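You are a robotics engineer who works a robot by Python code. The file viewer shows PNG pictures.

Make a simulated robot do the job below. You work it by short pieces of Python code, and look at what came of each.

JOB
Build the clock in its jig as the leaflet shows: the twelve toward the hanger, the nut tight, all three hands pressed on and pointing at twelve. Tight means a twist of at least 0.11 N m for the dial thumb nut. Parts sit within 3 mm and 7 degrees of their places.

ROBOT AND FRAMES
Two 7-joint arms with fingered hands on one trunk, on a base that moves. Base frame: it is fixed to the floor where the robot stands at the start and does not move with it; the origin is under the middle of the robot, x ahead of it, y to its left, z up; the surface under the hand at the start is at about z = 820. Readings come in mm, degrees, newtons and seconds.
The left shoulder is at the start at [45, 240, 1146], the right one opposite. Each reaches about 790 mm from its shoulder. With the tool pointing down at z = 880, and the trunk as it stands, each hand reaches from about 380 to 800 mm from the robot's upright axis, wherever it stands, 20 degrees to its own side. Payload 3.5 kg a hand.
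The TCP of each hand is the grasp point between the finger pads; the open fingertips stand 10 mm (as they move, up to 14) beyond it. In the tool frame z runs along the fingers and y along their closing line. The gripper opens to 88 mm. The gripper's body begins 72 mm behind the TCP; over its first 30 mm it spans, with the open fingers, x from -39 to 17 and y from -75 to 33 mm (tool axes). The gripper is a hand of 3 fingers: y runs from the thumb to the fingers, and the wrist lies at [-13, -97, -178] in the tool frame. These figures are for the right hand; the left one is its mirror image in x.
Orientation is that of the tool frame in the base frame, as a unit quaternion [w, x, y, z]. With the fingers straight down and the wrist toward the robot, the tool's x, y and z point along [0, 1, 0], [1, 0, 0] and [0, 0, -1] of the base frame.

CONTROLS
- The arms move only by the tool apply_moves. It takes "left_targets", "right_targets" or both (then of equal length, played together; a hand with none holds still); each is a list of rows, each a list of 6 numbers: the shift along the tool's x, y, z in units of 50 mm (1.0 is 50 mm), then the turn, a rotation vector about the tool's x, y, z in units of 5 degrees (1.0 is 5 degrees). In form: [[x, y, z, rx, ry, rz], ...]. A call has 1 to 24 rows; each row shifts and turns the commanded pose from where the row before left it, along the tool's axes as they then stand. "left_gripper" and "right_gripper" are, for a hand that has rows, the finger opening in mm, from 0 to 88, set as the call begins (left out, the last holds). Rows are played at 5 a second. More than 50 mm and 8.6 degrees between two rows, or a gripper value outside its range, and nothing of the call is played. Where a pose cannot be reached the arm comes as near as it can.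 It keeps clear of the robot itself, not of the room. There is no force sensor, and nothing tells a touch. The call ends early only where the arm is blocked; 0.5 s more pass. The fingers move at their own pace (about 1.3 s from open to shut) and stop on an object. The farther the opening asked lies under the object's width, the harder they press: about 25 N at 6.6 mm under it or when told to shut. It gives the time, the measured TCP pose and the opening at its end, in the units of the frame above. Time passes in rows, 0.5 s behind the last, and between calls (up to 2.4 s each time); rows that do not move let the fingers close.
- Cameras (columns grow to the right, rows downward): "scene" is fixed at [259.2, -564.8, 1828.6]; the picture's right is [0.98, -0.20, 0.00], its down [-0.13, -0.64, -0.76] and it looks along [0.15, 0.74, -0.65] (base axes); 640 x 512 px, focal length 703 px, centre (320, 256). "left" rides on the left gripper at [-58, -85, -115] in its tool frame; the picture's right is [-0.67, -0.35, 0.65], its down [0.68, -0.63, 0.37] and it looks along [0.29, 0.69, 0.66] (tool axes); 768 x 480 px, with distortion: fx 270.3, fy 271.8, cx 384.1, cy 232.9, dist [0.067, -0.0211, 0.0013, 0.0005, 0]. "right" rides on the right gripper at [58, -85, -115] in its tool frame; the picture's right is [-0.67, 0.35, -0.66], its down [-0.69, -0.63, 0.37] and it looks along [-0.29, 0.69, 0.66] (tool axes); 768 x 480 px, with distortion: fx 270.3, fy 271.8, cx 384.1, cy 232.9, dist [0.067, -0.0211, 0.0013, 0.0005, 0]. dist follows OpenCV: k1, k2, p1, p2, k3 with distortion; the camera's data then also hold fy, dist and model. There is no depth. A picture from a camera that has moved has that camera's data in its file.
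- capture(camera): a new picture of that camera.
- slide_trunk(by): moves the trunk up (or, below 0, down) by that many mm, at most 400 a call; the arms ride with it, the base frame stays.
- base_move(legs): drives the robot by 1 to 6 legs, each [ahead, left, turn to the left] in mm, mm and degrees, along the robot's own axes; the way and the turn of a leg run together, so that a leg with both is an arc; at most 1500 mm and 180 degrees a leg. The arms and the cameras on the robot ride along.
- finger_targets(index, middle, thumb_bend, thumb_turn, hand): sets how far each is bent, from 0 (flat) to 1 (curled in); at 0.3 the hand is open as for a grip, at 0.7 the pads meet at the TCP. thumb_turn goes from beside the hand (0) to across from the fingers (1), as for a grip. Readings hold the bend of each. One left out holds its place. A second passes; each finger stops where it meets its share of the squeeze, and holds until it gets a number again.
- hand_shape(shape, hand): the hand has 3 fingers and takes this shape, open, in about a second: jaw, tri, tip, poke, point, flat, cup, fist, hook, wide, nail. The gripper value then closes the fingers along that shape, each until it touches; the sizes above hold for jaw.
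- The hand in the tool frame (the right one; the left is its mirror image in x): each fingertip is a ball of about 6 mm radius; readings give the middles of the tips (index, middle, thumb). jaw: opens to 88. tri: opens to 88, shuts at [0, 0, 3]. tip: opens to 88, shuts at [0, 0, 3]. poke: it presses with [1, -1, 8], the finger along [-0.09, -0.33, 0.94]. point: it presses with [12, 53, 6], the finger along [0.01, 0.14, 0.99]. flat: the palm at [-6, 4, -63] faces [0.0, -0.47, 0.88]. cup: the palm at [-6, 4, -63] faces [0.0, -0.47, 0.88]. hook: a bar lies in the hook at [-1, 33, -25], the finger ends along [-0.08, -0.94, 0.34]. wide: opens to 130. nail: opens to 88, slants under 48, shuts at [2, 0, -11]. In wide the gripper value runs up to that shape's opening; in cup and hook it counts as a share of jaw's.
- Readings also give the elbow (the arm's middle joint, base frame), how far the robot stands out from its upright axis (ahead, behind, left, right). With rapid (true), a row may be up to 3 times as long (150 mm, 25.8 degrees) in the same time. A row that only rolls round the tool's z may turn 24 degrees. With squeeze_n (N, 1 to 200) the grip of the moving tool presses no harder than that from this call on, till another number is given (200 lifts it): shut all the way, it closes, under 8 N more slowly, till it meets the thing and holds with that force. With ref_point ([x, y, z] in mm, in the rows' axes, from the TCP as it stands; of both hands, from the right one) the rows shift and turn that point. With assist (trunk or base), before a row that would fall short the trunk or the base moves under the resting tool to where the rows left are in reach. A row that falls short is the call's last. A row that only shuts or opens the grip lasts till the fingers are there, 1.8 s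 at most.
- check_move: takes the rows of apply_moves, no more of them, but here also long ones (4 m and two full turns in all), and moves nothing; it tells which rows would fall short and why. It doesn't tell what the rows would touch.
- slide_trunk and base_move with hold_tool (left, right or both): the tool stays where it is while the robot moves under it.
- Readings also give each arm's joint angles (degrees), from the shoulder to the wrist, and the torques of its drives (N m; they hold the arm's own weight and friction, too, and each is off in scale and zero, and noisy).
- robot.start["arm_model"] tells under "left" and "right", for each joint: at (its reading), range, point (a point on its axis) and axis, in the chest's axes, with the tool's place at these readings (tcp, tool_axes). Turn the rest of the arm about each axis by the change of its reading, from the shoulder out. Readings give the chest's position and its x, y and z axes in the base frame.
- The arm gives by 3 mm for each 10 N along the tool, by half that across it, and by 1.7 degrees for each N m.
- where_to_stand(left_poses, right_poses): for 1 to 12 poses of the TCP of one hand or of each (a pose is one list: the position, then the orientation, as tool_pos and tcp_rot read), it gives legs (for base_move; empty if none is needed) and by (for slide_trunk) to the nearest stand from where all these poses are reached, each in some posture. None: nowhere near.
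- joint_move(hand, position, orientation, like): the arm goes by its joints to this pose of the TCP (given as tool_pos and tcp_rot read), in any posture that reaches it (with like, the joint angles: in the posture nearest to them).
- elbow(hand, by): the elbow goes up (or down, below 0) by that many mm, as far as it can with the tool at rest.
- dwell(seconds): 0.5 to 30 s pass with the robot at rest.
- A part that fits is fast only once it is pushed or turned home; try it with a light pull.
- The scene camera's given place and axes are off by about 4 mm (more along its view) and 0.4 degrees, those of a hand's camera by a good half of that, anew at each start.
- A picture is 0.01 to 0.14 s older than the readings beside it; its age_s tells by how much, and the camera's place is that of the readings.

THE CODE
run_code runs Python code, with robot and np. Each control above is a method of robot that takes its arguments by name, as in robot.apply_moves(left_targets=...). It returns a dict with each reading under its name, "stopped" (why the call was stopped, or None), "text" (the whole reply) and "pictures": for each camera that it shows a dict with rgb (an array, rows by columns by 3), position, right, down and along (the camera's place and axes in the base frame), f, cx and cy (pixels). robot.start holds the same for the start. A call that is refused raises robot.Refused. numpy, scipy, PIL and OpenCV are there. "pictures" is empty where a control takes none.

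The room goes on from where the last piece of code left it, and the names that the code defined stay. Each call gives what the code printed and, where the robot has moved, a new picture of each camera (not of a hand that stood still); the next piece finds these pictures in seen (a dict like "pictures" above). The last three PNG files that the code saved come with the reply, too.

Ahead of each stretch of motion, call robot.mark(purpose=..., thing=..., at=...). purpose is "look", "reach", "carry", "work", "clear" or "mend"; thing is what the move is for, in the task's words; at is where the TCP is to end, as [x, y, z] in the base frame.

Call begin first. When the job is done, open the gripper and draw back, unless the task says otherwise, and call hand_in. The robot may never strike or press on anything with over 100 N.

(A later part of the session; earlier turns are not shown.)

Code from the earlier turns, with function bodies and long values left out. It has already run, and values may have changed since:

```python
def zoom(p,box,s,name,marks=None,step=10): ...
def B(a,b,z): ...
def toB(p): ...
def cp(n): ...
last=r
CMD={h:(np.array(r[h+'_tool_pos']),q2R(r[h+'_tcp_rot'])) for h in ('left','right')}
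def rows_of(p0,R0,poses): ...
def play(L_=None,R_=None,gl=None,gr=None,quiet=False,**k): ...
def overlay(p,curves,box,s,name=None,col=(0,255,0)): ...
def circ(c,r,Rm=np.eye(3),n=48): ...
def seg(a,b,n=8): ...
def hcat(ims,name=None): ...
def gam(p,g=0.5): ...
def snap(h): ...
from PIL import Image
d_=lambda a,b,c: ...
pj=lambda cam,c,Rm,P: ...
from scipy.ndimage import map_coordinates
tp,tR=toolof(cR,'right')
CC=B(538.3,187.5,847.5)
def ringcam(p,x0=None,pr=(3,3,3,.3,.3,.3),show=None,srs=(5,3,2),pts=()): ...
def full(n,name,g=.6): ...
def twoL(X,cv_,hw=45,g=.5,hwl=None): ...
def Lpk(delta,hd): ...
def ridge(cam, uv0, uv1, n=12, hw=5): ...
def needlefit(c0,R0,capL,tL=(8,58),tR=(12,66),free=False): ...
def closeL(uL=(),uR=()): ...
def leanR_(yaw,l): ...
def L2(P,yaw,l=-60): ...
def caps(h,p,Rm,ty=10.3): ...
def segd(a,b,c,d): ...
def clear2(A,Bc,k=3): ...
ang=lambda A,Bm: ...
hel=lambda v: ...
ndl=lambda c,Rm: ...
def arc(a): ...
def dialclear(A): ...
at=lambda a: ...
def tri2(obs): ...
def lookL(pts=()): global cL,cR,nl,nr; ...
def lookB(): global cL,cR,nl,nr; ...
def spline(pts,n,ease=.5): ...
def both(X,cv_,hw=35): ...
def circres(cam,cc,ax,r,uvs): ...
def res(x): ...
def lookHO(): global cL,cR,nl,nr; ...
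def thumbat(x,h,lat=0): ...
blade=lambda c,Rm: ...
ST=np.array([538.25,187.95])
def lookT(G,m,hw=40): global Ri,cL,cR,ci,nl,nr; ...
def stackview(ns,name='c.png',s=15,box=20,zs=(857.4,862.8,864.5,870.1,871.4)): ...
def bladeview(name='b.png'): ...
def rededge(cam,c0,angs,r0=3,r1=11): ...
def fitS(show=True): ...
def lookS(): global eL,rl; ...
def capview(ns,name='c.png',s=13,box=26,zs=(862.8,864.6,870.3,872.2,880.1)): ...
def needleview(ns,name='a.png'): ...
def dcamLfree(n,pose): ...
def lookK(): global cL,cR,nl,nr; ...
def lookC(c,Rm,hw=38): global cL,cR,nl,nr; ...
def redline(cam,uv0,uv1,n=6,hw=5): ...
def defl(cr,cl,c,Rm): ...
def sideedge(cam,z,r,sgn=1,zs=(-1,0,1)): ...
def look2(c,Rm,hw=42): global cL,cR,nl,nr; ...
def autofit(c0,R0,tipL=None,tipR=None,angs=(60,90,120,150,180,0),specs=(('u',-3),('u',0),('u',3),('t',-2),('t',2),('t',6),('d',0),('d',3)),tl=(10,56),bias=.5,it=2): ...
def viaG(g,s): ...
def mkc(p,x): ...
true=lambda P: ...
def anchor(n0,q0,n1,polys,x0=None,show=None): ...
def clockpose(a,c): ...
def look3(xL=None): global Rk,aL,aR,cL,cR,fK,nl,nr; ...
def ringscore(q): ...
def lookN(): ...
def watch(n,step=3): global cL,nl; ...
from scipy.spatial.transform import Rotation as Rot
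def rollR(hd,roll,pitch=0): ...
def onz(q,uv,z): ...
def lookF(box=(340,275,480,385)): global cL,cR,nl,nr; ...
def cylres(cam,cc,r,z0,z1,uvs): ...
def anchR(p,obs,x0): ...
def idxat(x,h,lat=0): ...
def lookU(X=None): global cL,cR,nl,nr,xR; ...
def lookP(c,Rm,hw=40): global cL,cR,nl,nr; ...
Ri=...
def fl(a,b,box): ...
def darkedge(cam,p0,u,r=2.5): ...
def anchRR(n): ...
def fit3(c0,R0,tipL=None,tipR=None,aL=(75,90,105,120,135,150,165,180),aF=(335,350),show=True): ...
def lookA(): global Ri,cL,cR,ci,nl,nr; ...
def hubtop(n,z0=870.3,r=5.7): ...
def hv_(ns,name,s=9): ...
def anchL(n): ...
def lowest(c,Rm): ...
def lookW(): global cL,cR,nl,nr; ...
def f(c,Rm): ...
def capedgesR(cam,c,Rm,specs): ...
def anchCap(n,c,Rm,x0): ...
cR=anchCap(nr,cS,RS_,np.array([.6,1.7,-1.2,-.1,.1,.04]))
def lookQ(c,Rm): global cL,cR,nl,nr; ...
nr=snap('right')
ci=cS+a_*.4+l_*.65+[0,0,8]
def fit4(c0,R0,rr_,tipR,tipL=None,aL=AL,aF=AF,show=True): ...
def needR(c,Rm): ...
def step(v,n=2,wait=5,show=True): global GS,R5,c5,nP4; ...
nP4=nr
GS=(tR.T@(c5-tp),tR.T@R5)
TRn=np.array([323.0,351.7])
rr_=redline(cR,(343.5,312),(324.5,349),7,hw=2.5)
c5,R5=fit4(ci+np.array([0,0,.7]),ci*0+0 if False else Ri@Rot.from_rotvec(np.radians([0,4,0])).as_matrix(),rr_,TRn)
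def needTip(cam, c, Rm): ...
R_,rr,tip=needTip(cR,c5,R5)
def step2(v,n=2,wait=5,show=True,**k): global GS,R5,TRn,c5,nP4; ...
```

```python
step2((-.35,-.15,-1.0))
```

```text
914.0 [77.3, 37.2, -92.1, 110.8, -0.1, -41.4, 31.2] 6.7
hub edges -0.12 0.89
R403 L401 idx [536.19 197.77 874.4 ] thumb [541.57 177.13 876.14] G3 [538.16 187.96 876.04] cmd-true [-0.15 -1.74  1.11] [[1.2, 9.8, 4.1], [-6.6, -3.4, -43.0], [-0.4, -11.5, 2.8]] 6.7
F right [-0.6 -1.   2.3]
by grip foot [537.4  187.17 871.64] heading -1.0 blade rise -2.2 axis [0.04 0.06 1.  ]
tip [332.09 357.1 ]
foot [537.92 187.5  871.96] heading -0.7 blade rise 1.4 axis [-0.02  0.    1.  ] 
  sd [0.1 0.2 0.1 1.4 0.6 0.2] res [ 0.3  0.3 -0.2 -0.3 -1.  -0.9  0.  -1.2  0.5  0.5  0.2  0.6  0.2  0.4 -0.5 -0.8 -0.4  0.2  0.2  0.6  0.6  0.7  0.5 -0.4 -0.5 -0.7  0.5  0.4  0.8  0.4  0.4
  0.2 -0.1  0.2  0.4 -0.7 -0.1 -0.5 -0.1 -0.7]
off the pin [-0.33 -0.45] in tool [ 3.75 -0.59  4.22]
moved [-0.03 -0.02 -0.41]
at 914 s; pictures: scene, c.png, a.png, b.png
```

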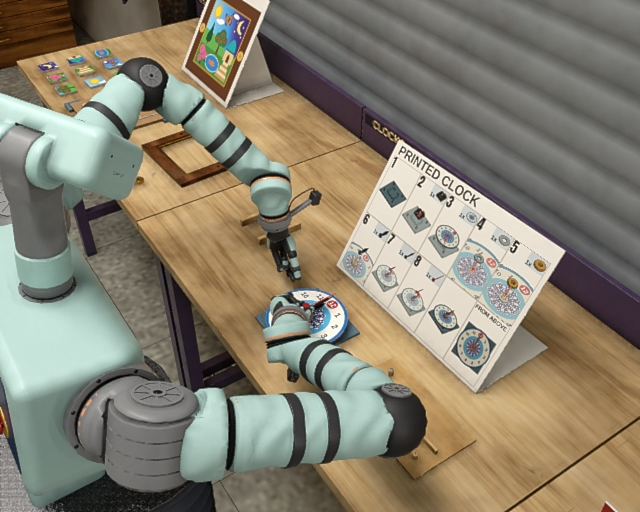

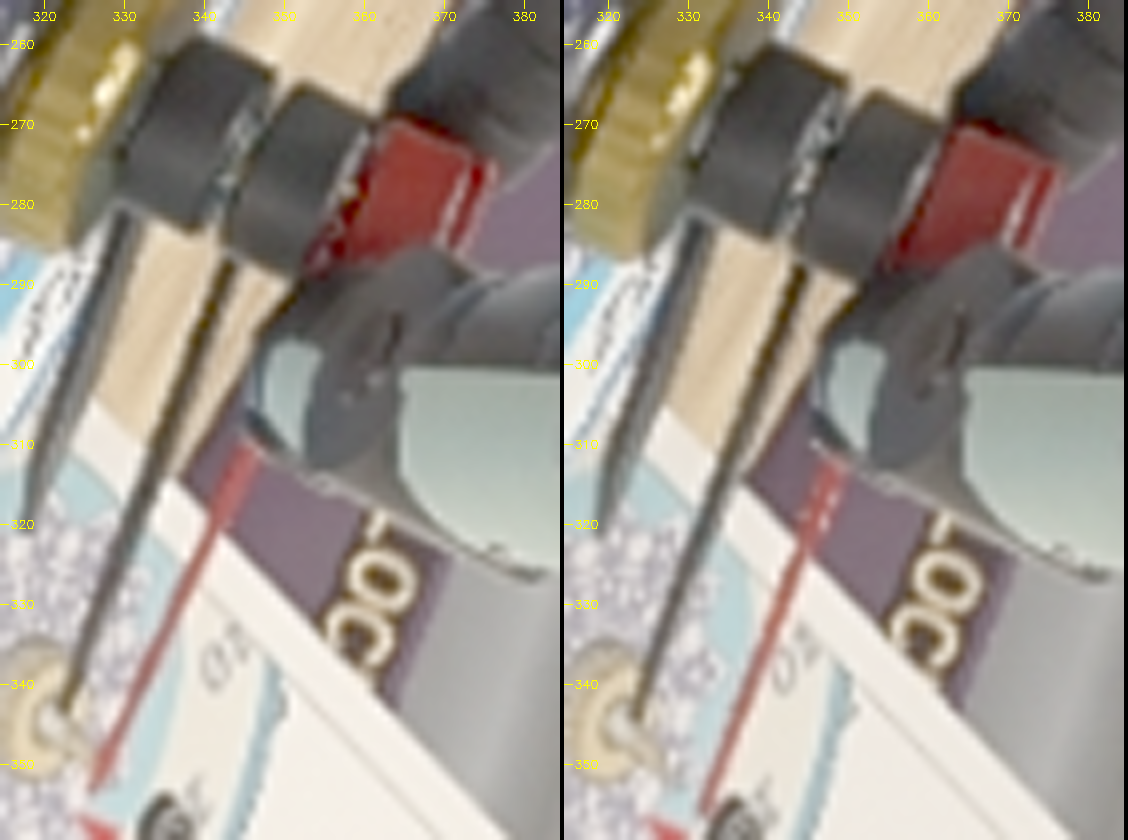

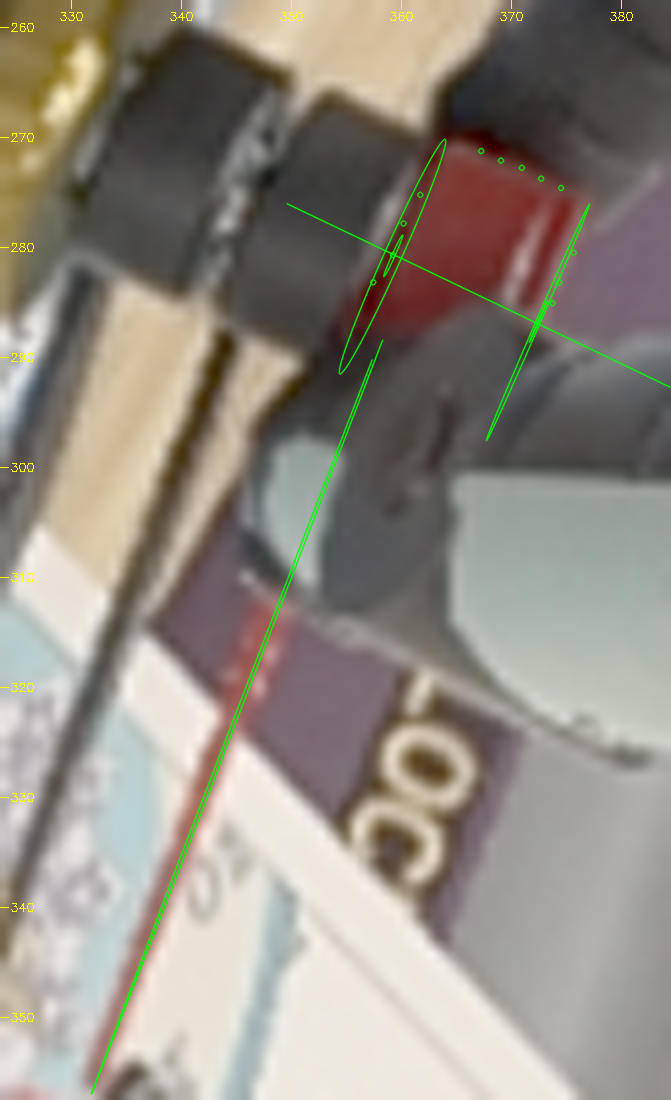

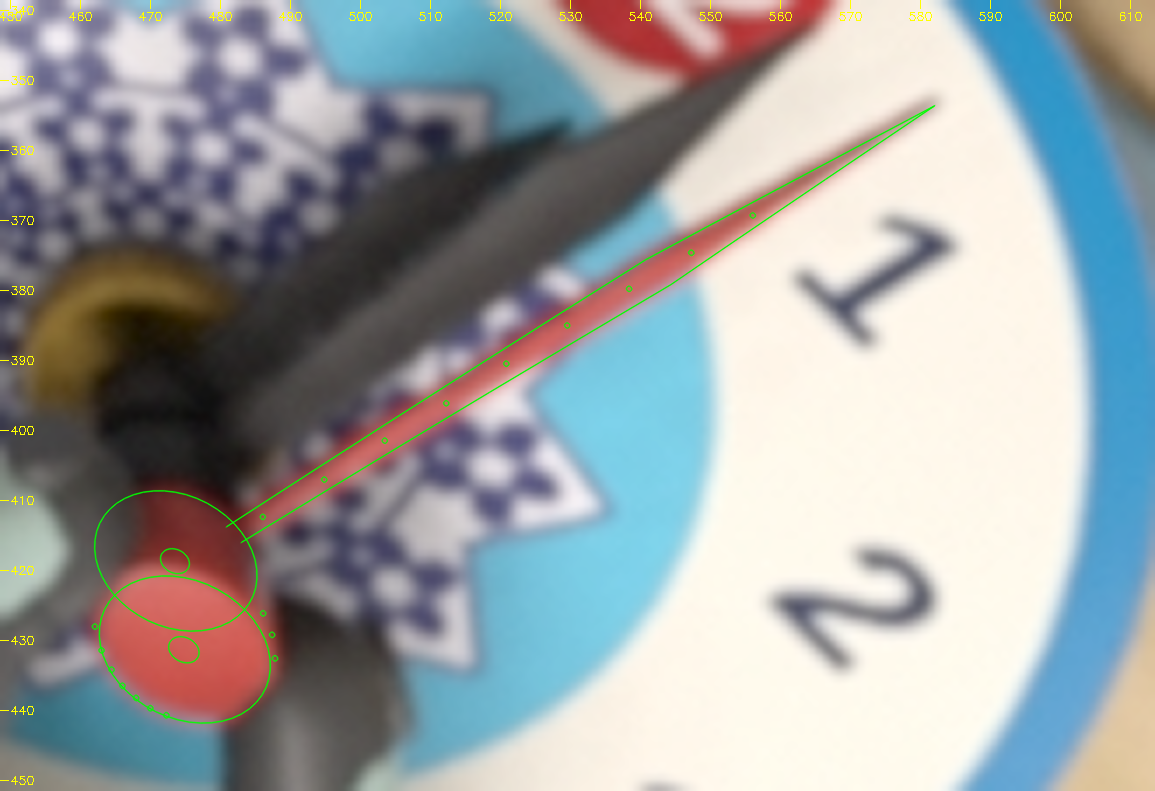

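```python
step2((.2,.2,-1.3),squeeze_n=3.2)
```

```text
915.5 [77.1, 37.0, -92.0, 110.5, -0.3, -41.2, 31.1] 6.2
hub edges 0.02 0.89
R404 L402 idx [535.55 197.19 873.89] thumb [541.72 177.71 875.28] G3 [538.29 188.55 874.96] cmd-true [-0.09 -2.12  0.89] [[1.2, 8.9, 2.9], [-7.0, -2.9, -44.4], [-0.6, -11.5, 2.7]] 6.2
F right [-0.3 -0.2  3.1]
by grip foot [538.05 188.08 870.89] heading -0.6 blade rise 1.4 axis [-0.02  0.    1.  ]
tip [329.04 364.63]
foot [538.14 187.67 872.79] heading -1.3 blade rise -0.3 axis [ 0.   -0.02  1.  ] 
  sd [0.1 0.2 0.1 1.4 0.6 0.3] res [ 0.6  0.1 -0.1 -0.1 -0.2 -1.  -0.  -0.4  0.7  0.5 -0.   0.6  0.1  0.5 -0.5 -0.9 -0.5  0.2  0.1  1.2  0.8  0.5  0.4 -1.1 -1.2 -0.8  0.7  0.8  0.6  0.3  0.2
  0.1  0.1 -0.  -0.9 -0.3  0.1  0.4  2.4 -8. ]
off the pin [-0.11 -0.28] in tool [ 2.09 -0.98  3.29]
moved [0.22 0.18 0.82]
at 916 s; pictures: scene, c.png, a.png, b.png
```

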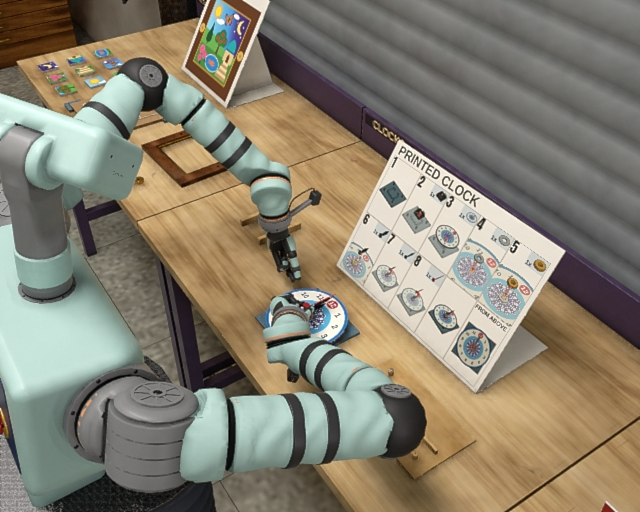

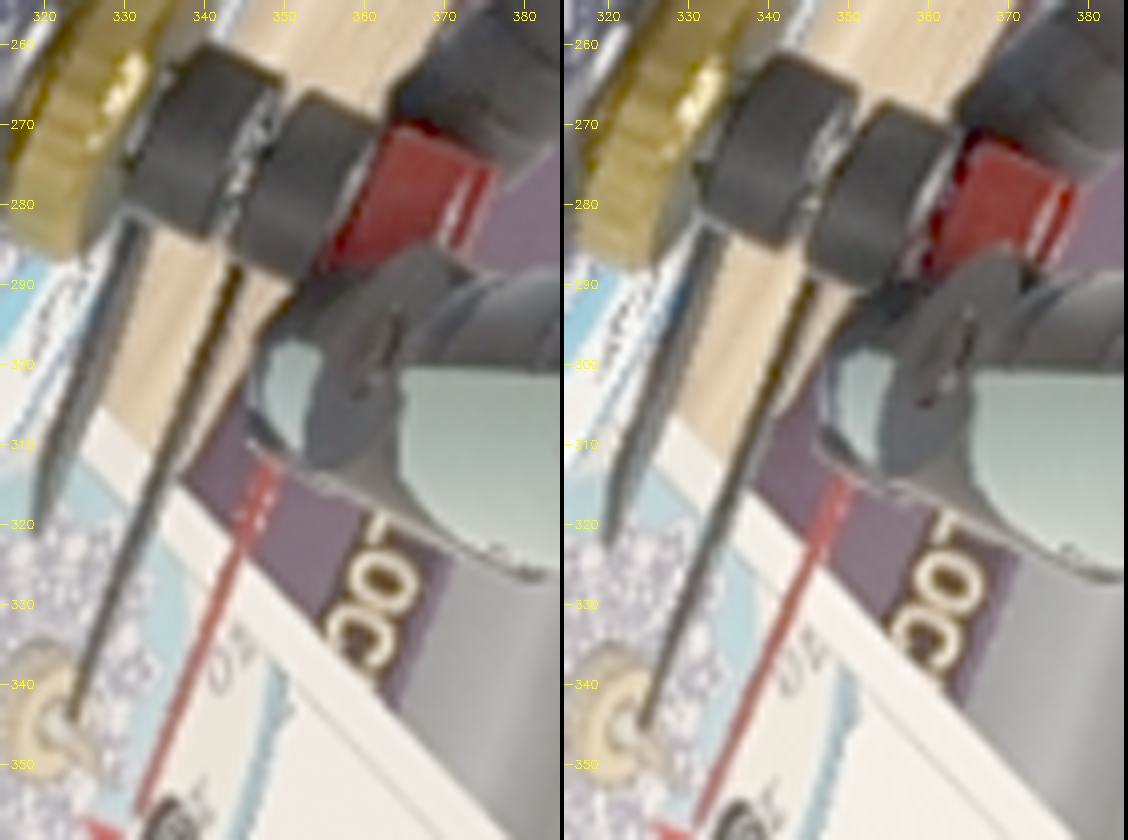

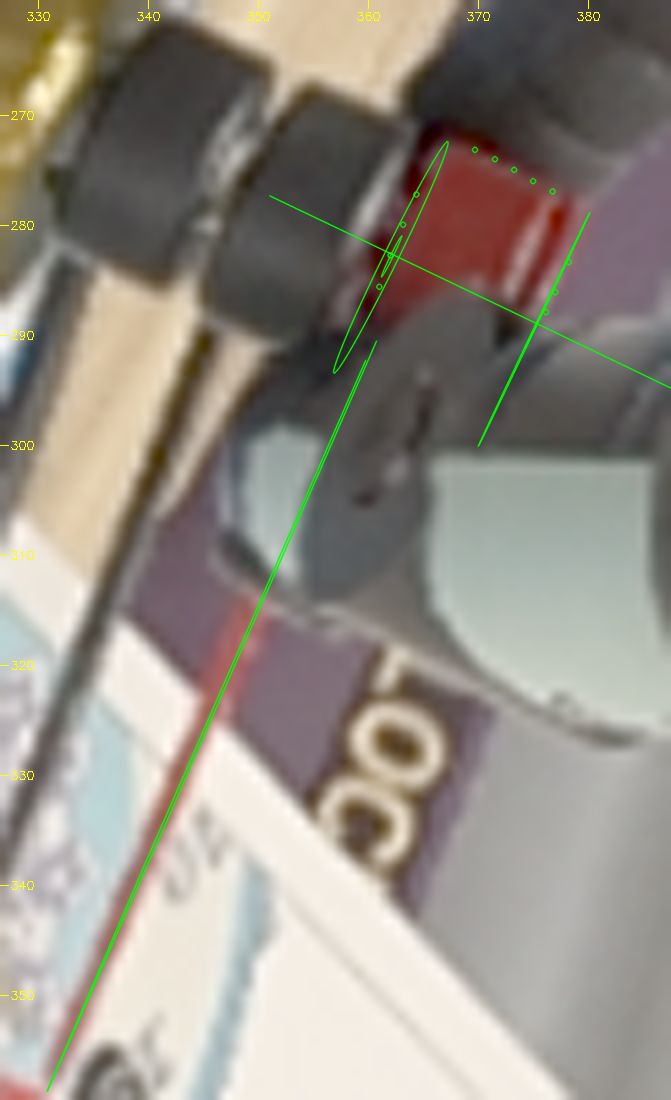

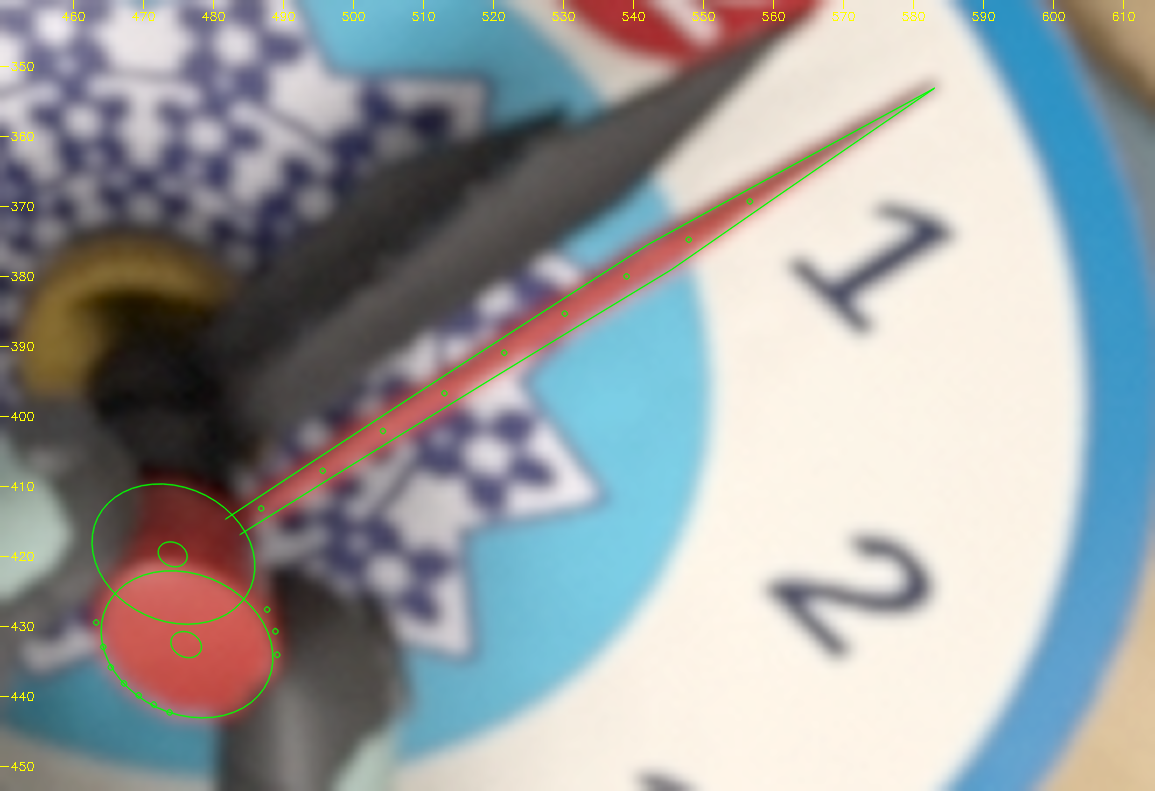

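```python
robot.mark(purpose='clear',thing='second hand',at=CMD['right'][0].tolist())
pc,Rc=CMD['right'];nP4=nr;old=toB(c5)
play(R_=[(pc,Rc)]*5,gr=24,quiet=True);print(last['t'],last['right_joint angles'],last['right_gripper_width'])
lookA()
Image.fromarray(hcat([zoom(gam(cp(n_),.45),(315,250,395,370),7,None) for n_ in (nP4,nr)])).save('c.png')
R_,rr,TRn=needTip(cR,c5,R5);print('tip',TRn)
```

```text
917.7 [77.1, 37.0, -92.1, 110.4, -0.3, -41.2, 31.1] 22.4
hub edges -0.10 0.81
R405 L403 idx [534.62 206.27 874.59] thumb [543.31 171.95 873.68] G3 [538.52 188.72 874.42] cmd-true [-0.32 -2.29  1.43] [[-0.4, 17.8, 3.5], [-7.4, -2.5, -40.5], [0.4, -17.6, 2.9]] 22.4
F right [0.2 0.5 0.1]
by grip foot [538.28 188.25 870.34] heading -0.6 blade rise 1.4 axis [-0.02  0.    1.  ]
Traceback (most recent call last):
  File "code764", line 6, in <module>
    R_,rr,TRn=needTip(cR,c5,R5);print('tip',TRn)
              ~~~~~~~^^^^^^^^^^
  File "code760", line 11, in needTip
    m=rr.mean(0);t=np.linalg.svd(rr-m)[2][0];t=t*np.sign(t[1]);ss=np.arange(10,40,.1)
                   ~~~~~~~~~~~~~^^^^^^
numpy.linalg.LinAlgError: SVD did not converge
at 918 s; pictures: scene, right, c.png
```

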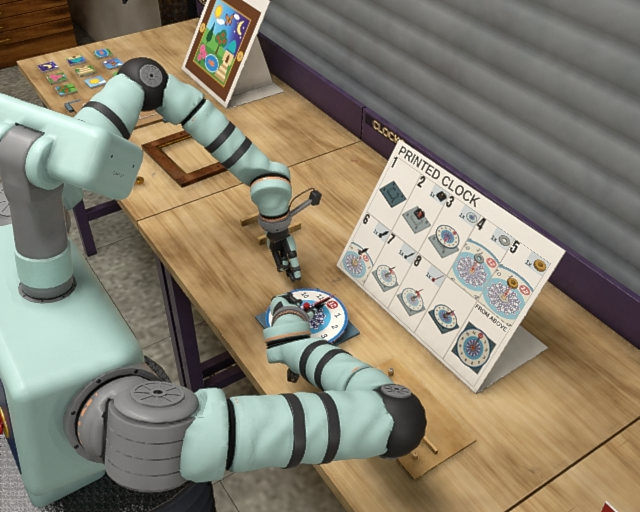

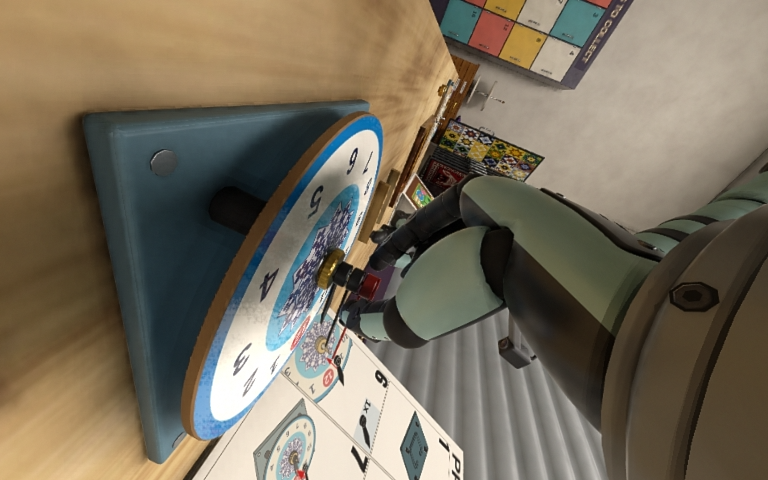

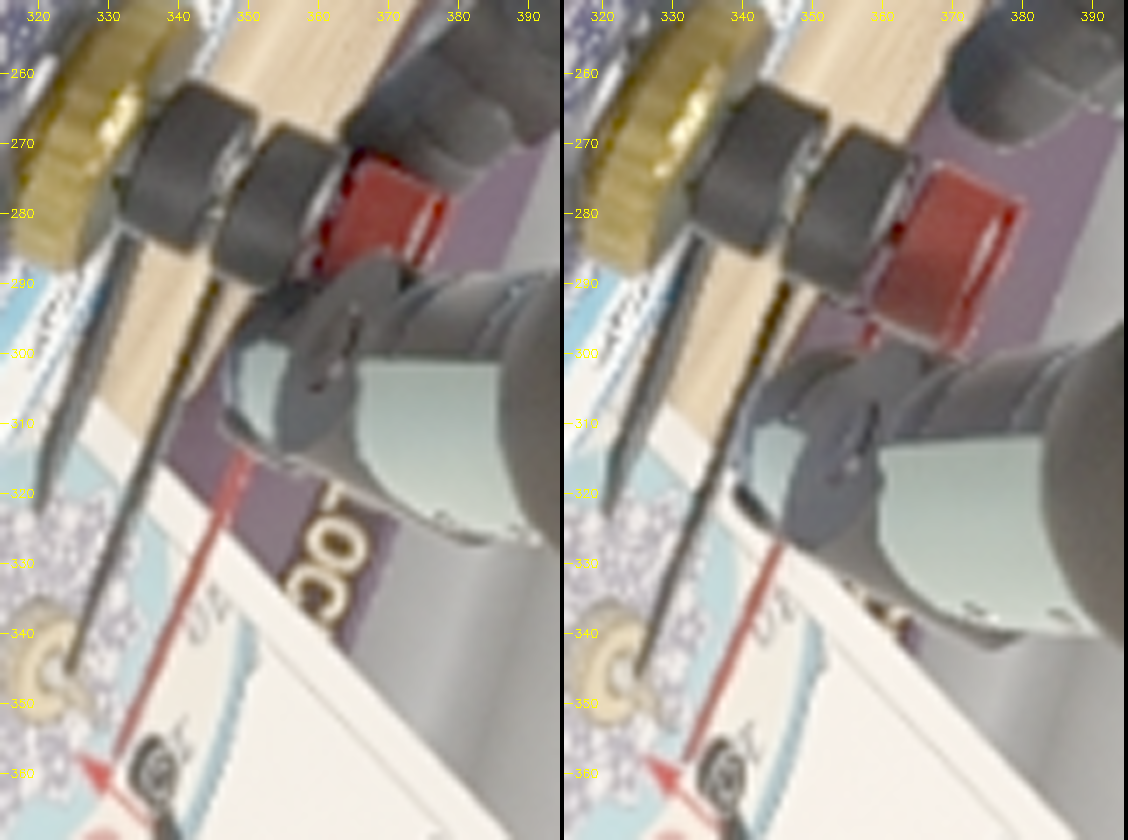

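```python
rr=redline(cR,(344.5,329),(333.3,355.5),6,hw=2.2);TRn=np.array([332.2,358.6])
c5,R5=fit4(c5,R5,rr,TRn)
print(toB(CMD['right'][0]),toB(CMD['left'][0]));print(CMD['right'][1],CMD['left'][1])
```

```text
foot [538.07 187.66 872.88] heading -1.2 blade rise -0.1 axis [ 0.   -0.03  1.  ] 
  sd [0.1 0.2 0.1 1.4 0.6 0.2] res [ 0.2  0.  -0.3 -0.6 -0.5 -1.3 -0.2 -1.   0.3 -0.4  0.2  0.4  0.5  0.5 -0.3 -0.7 -0.3  0.4 -0.   1.3  0.9  0.  -0.5 -0.5 -0.2  0.7  0.6  0.3  0.2  0.5  0.6
  0.4 -0.3 -0.  -0.1  0.3 -0.4  0.1  0. ]
off the pin [-0.18 -0.29] in tool [ 1.68 -1.06  2.7 ]
[535.97 185.94 877.1 ] [565.6 272.3 875.3]
[[-0.38 -0.61  0.69]
 [-0.29  0.79  0.54]
 [-0.88  0.01 -0.48]] [[-0.93 -0.27  0.27]
 [-0.38  0.65 -0.65]
 [-0.   -0.71 -0.71]]
at 918 s; pictures: a.png, b.png
```

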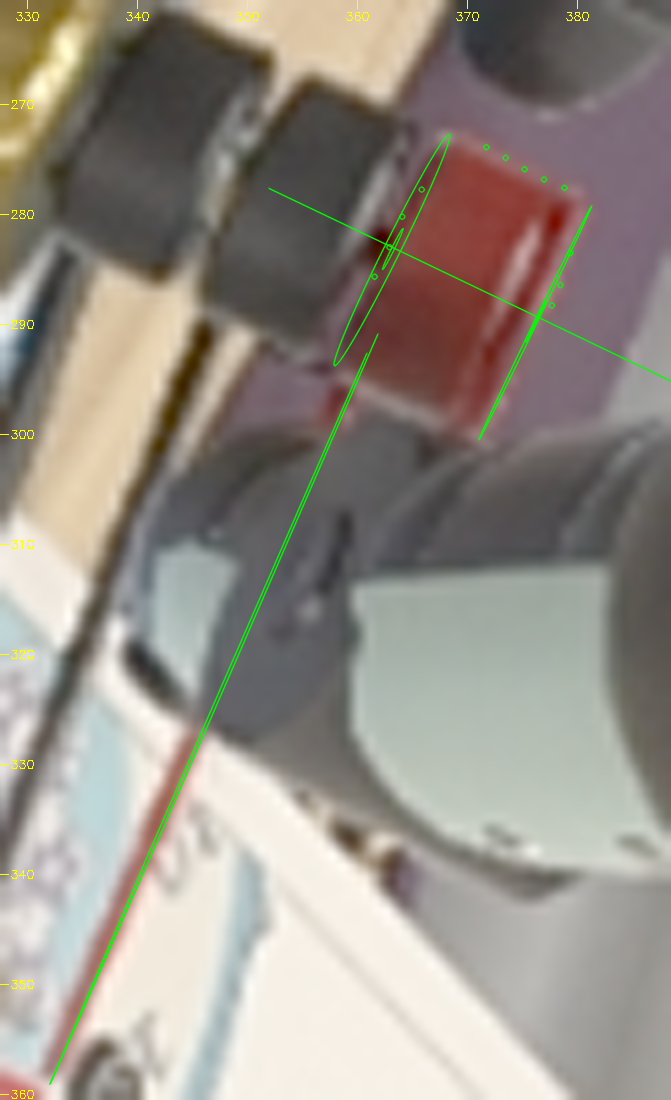

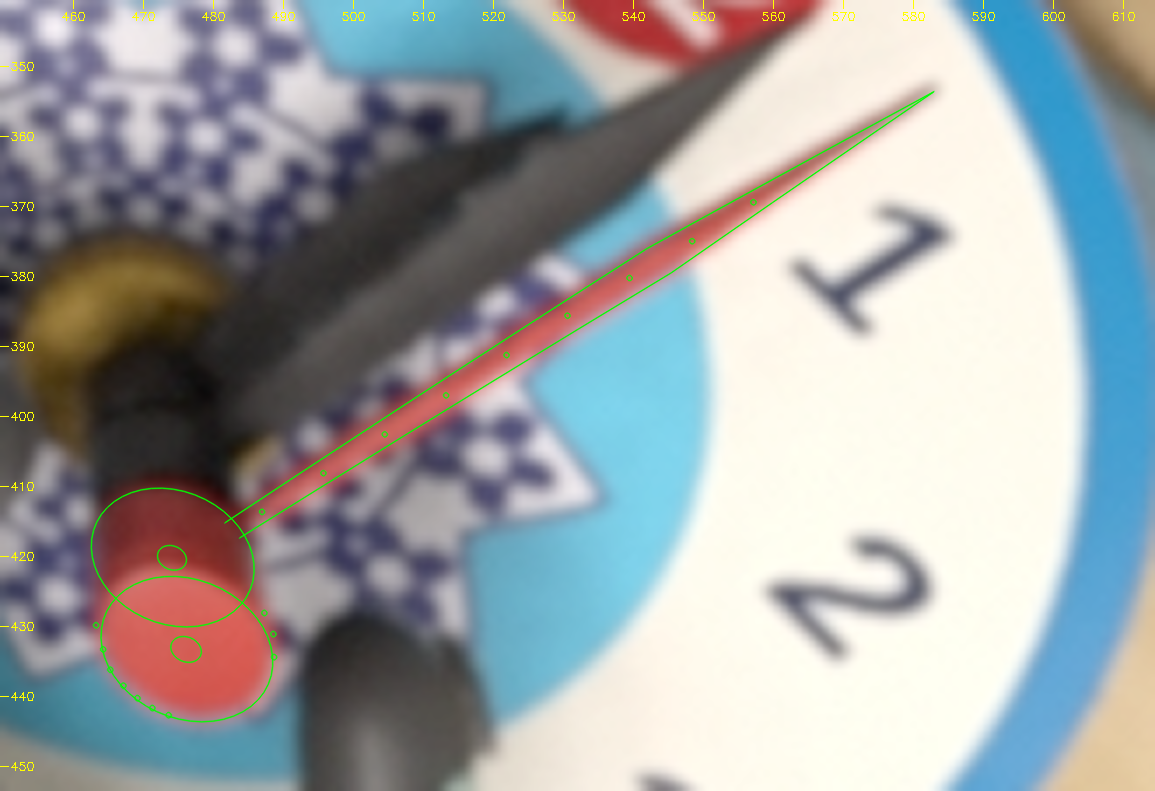

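```python
pr_,Rr_=CMD['right'];pl_,Rl_=CMD['left']
wR=[(0,0,4),(0,0,12),(-3,-1,24),(-11,-5,40),(-23,-12,57),(-37,-21,73),(-49,-30,86),(-57,-36,95),(-60,-38,98)]
wL=[(0,0,3),(0,1,9),(-1,3,19),(-3,7,32),(-6,12,47),(-9,17,62),(-12,21,75),(-14,24,84),(-15,25,87)]
PRt=[(pr_+d_(*v),Rr_) for v in wR];PLt=[(pl_+d_(*v),Rl_) for v in wL]
r=robot.check_move(left_targets=rows_of(pl_,Rl_,PLt),right_targets=rows_of(pr_,Rr_,PRt));print(r['text'])
print(last['left_fingertips'],last['left_gripper_width'])
```

```text
every row is in reach
left fingertips at the last pose, as now bent (base frame): [[395.0, 487.0, 948.0], [381.0, 503.0, 992.0], [401.0, 470.0, 970.0]]
right fingertips at the last pose, as now bent (base frame): [[376.0, 333.0, 973.0], [361.0, 295.0, 1000.0], [397.0, 304.0, 973.0]]
[[1.1, 13.9, 4.2], [6.9, -2.5, -39.9], [-0.6, -13.9, 2.2]] 14.6
at 918 s; pictures: scene
```

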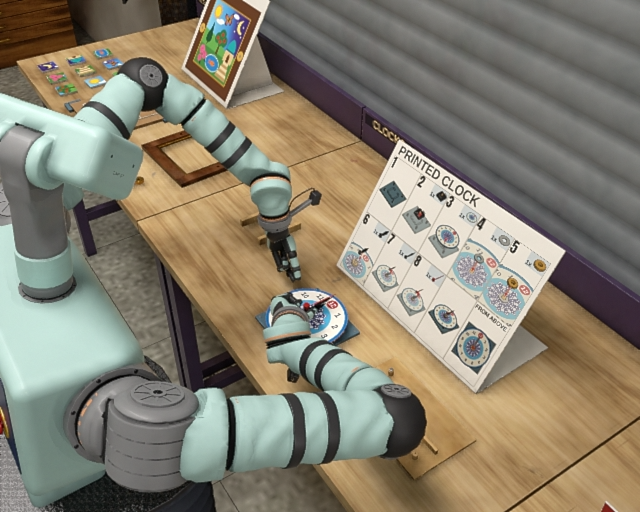

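```python
wR=[(0,0,4),(0,0,12),(-4,-1,24),(-14,-3,39),(-30,-7,54),(-50,-12,68),(-70,-17,80),(-87,-21,89),(-97,-24,94),(-100,-25,95)]
wL=[(0,0,4),(0,1,11),(-1,3,21),(-3,7,33),(-6,11,46),(-9,16,59),(-11,20,71),(-13,23,80),(-14,24,85),(-15,25,87)]
PRt=[(pr_+d_(*v),Rr_) for v in wR];PLt=[(pl_+d_(*v),Rl_) for v in wL]
r=robot.check_move(left_targets=rows_of(pl_,Rl_,PLt),right_targets=rows_of(pr_,Rr_,PRt));print(r['text'])
if r['text'].startswith('every row is in reach'):
    robot.mark(purpose='clear',thing='clock',at=PRt[-1][0].tolist())
    play(L_=PLt,R_=PRt,gl=50,gr=50)
    nr=snap('right');nl=snap('left');ns=snap('scene');print(nr,nl,ns)
```

```text
every row is in reach
left fingertips at the last pose, as now bent (base frame): [[395.0, 488.0, 949.0], [381.0, 503.0, 992.0], [401.0, 470.0, 970.0]]
right fingertips at the last pose, as now bent (base frame): [[334.0, 330.0, 970.0], [319.0, 292.0, 997.0], [355.0, 301.0, 970.0]]
t 920.1 chest [23.7, 126.8, 1147.8]
left [396.1 480.8 962.5] B [548.4 295.5 962.5] err [-1.35 -2.5   0.2 ] rot err [-0.01 -0.1  -0.44] w 49.8 
   q [123.4, 64.7, -127.4, 104.1, -72.7, 59.4, -65.9] el [124.4, 597.9, 1305.2] tips [[-0.1, 30.1, 3.3], [6.9, -2.5, -39.9], [0.6, -32.0, 2.1]]
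right [343.  314.9 972.8] B [436.56 161.96 972.8 ] err [0.16 1.16 0.7 ] rot err [ 0.24 -0.07 -0.26] w 49.9 
   q [86.1, 44.0, -90.4, 139.8, 18.9, -67.5, 36.7] el [470.0, -64.6, 1133.0] tips [[0.3, 31.3, 4.2], [-7.4, -2.5, -40.5], [-0.3, -32.6, 3.4]]
R406 L404 S4
at 920 s; pictures: scene, right, left
```

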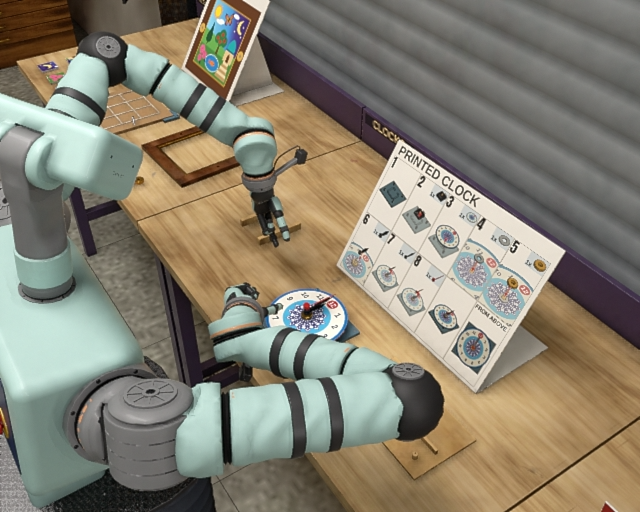

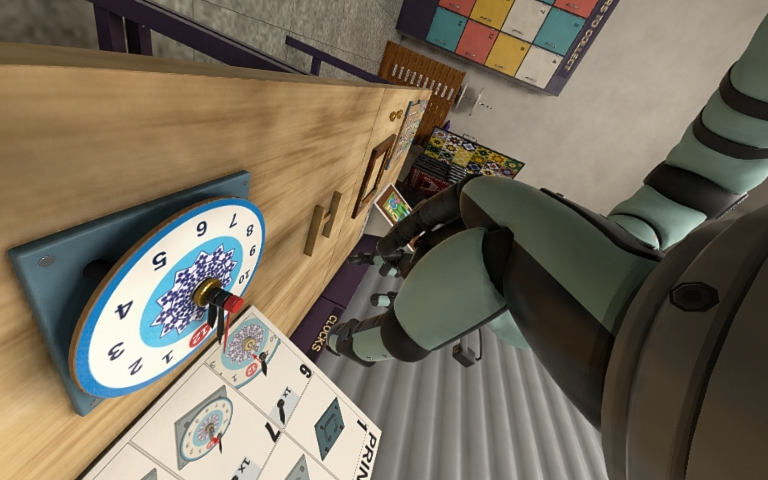

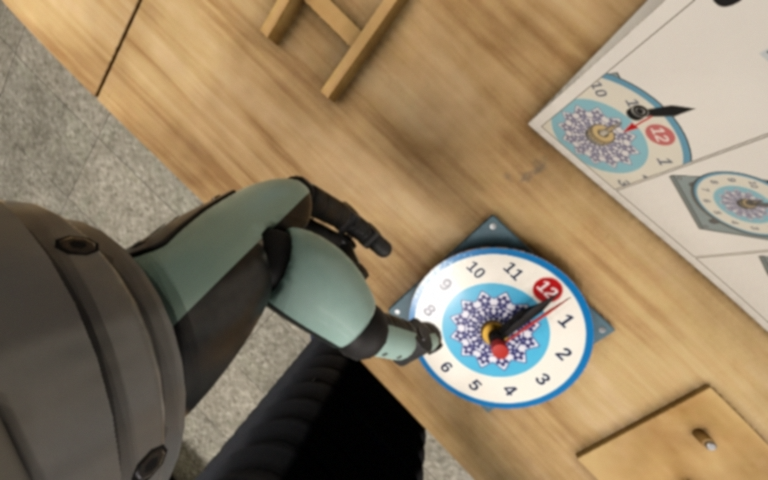

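```python
ims=[]
for n,box,sc in ((nl,(470,262,590,372),7),(nr,(175,262,260,362),8)):
    q=ringcam(cp(n),pr=(6,6,6,1.5,1.5,1.5),srs=(8,5,3,2))
    cur=[circ(CC,79.3),circ(CC,46.75),seg(CC+d_(47,0,0),CC+d_(79,0,0))]
    for z,L in ((858.5,45),(866.3,64),(873.8,68.5)):
        cur.append(seg(B(*ST,z),B(*ST,z)+d_(L,0,0)))
    cur.append(seg(B(*ST,848),B(*ST,880.8)));cur.append(circ(B(*ST,880.8),6.2))
    ims.append(overlay(gam(q,.6),cur,box,sc))
    ims.append(zoom(gam(q,.6),box,sc,None))
Image.fromarray(hcat(ims[:2])).save('a.png');Image.fromarray(hcat(ims[2:])).save('b.png')
s0=robot.start['pictures']['scene']['rgb'];Image.fromarray(np.hstack([s0,cp(ns)['rgb']])).save('c.png')
```

```text
ringcam [-0.83  1.3  -2.18  0.13 -0.35 -0.21] n 297 mad 0.98 sd [3.01 1.69 0.82]
ringcam [ 1.84  1.87 -0.06 -0.08 -0.03  0.13] n 288 mad 0.45 sd [2.56 3.73 0.35]
at 920 s; pictures: a.png, b.png, c.png
```

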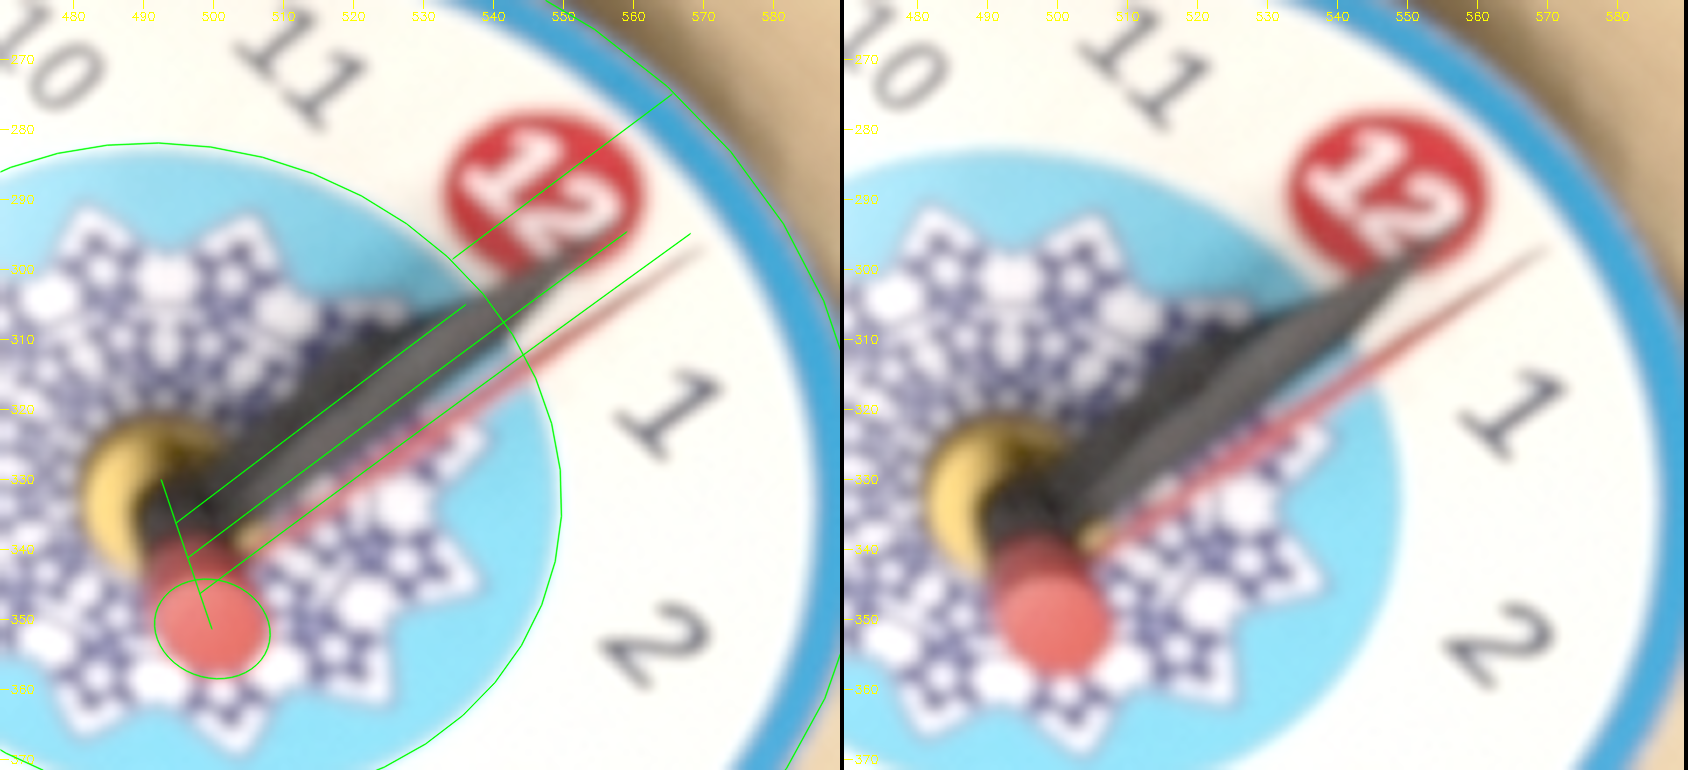

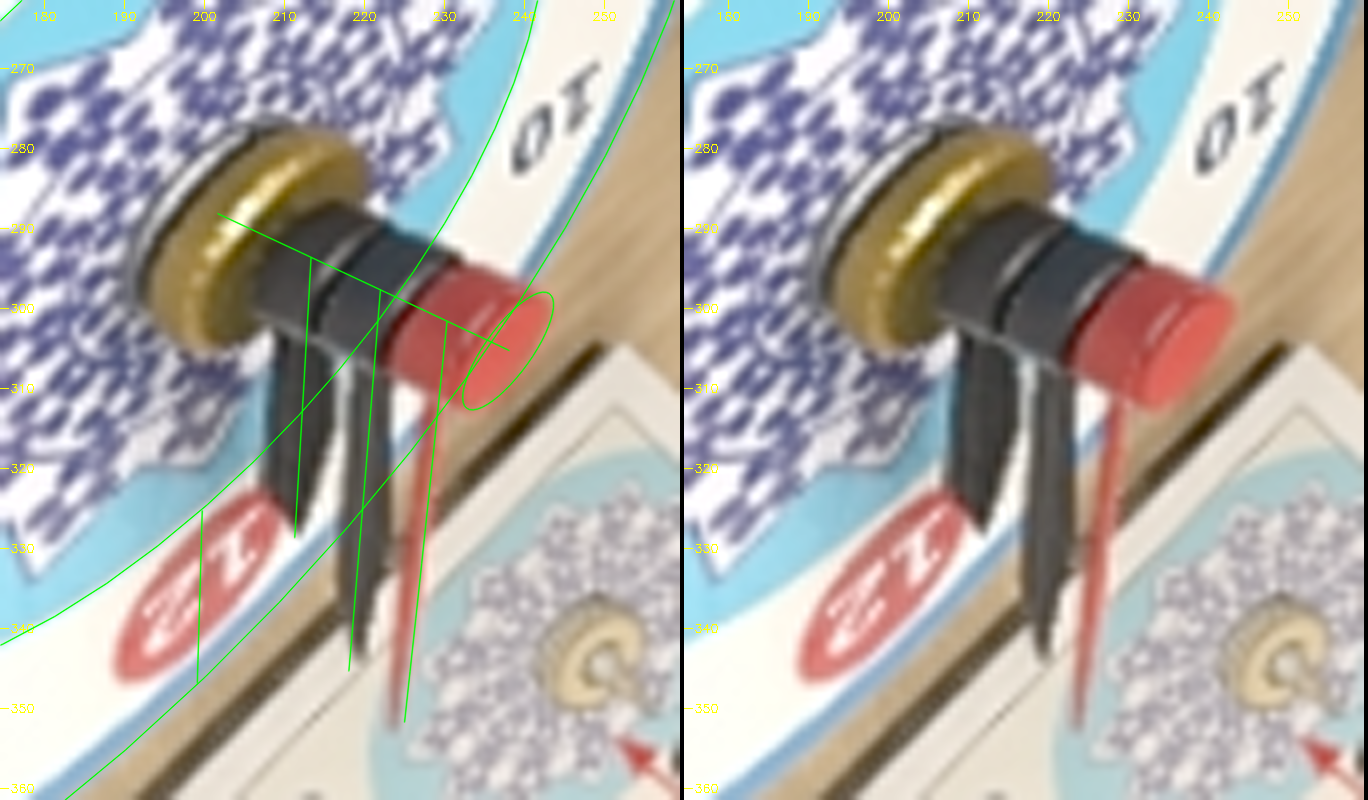

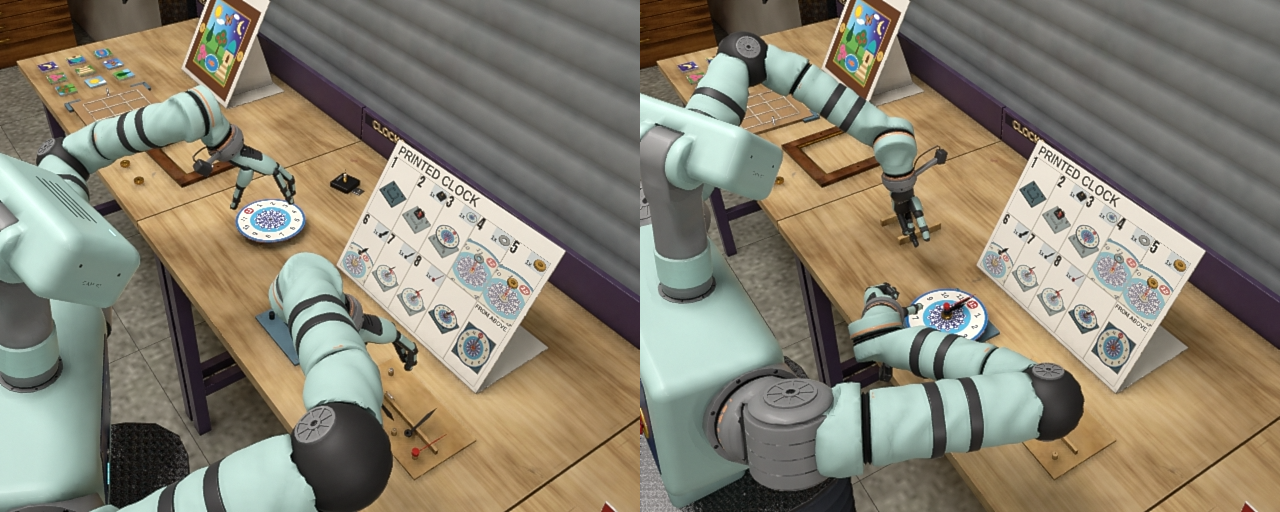

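Request:
hand_in()

```text
Handed in.
```

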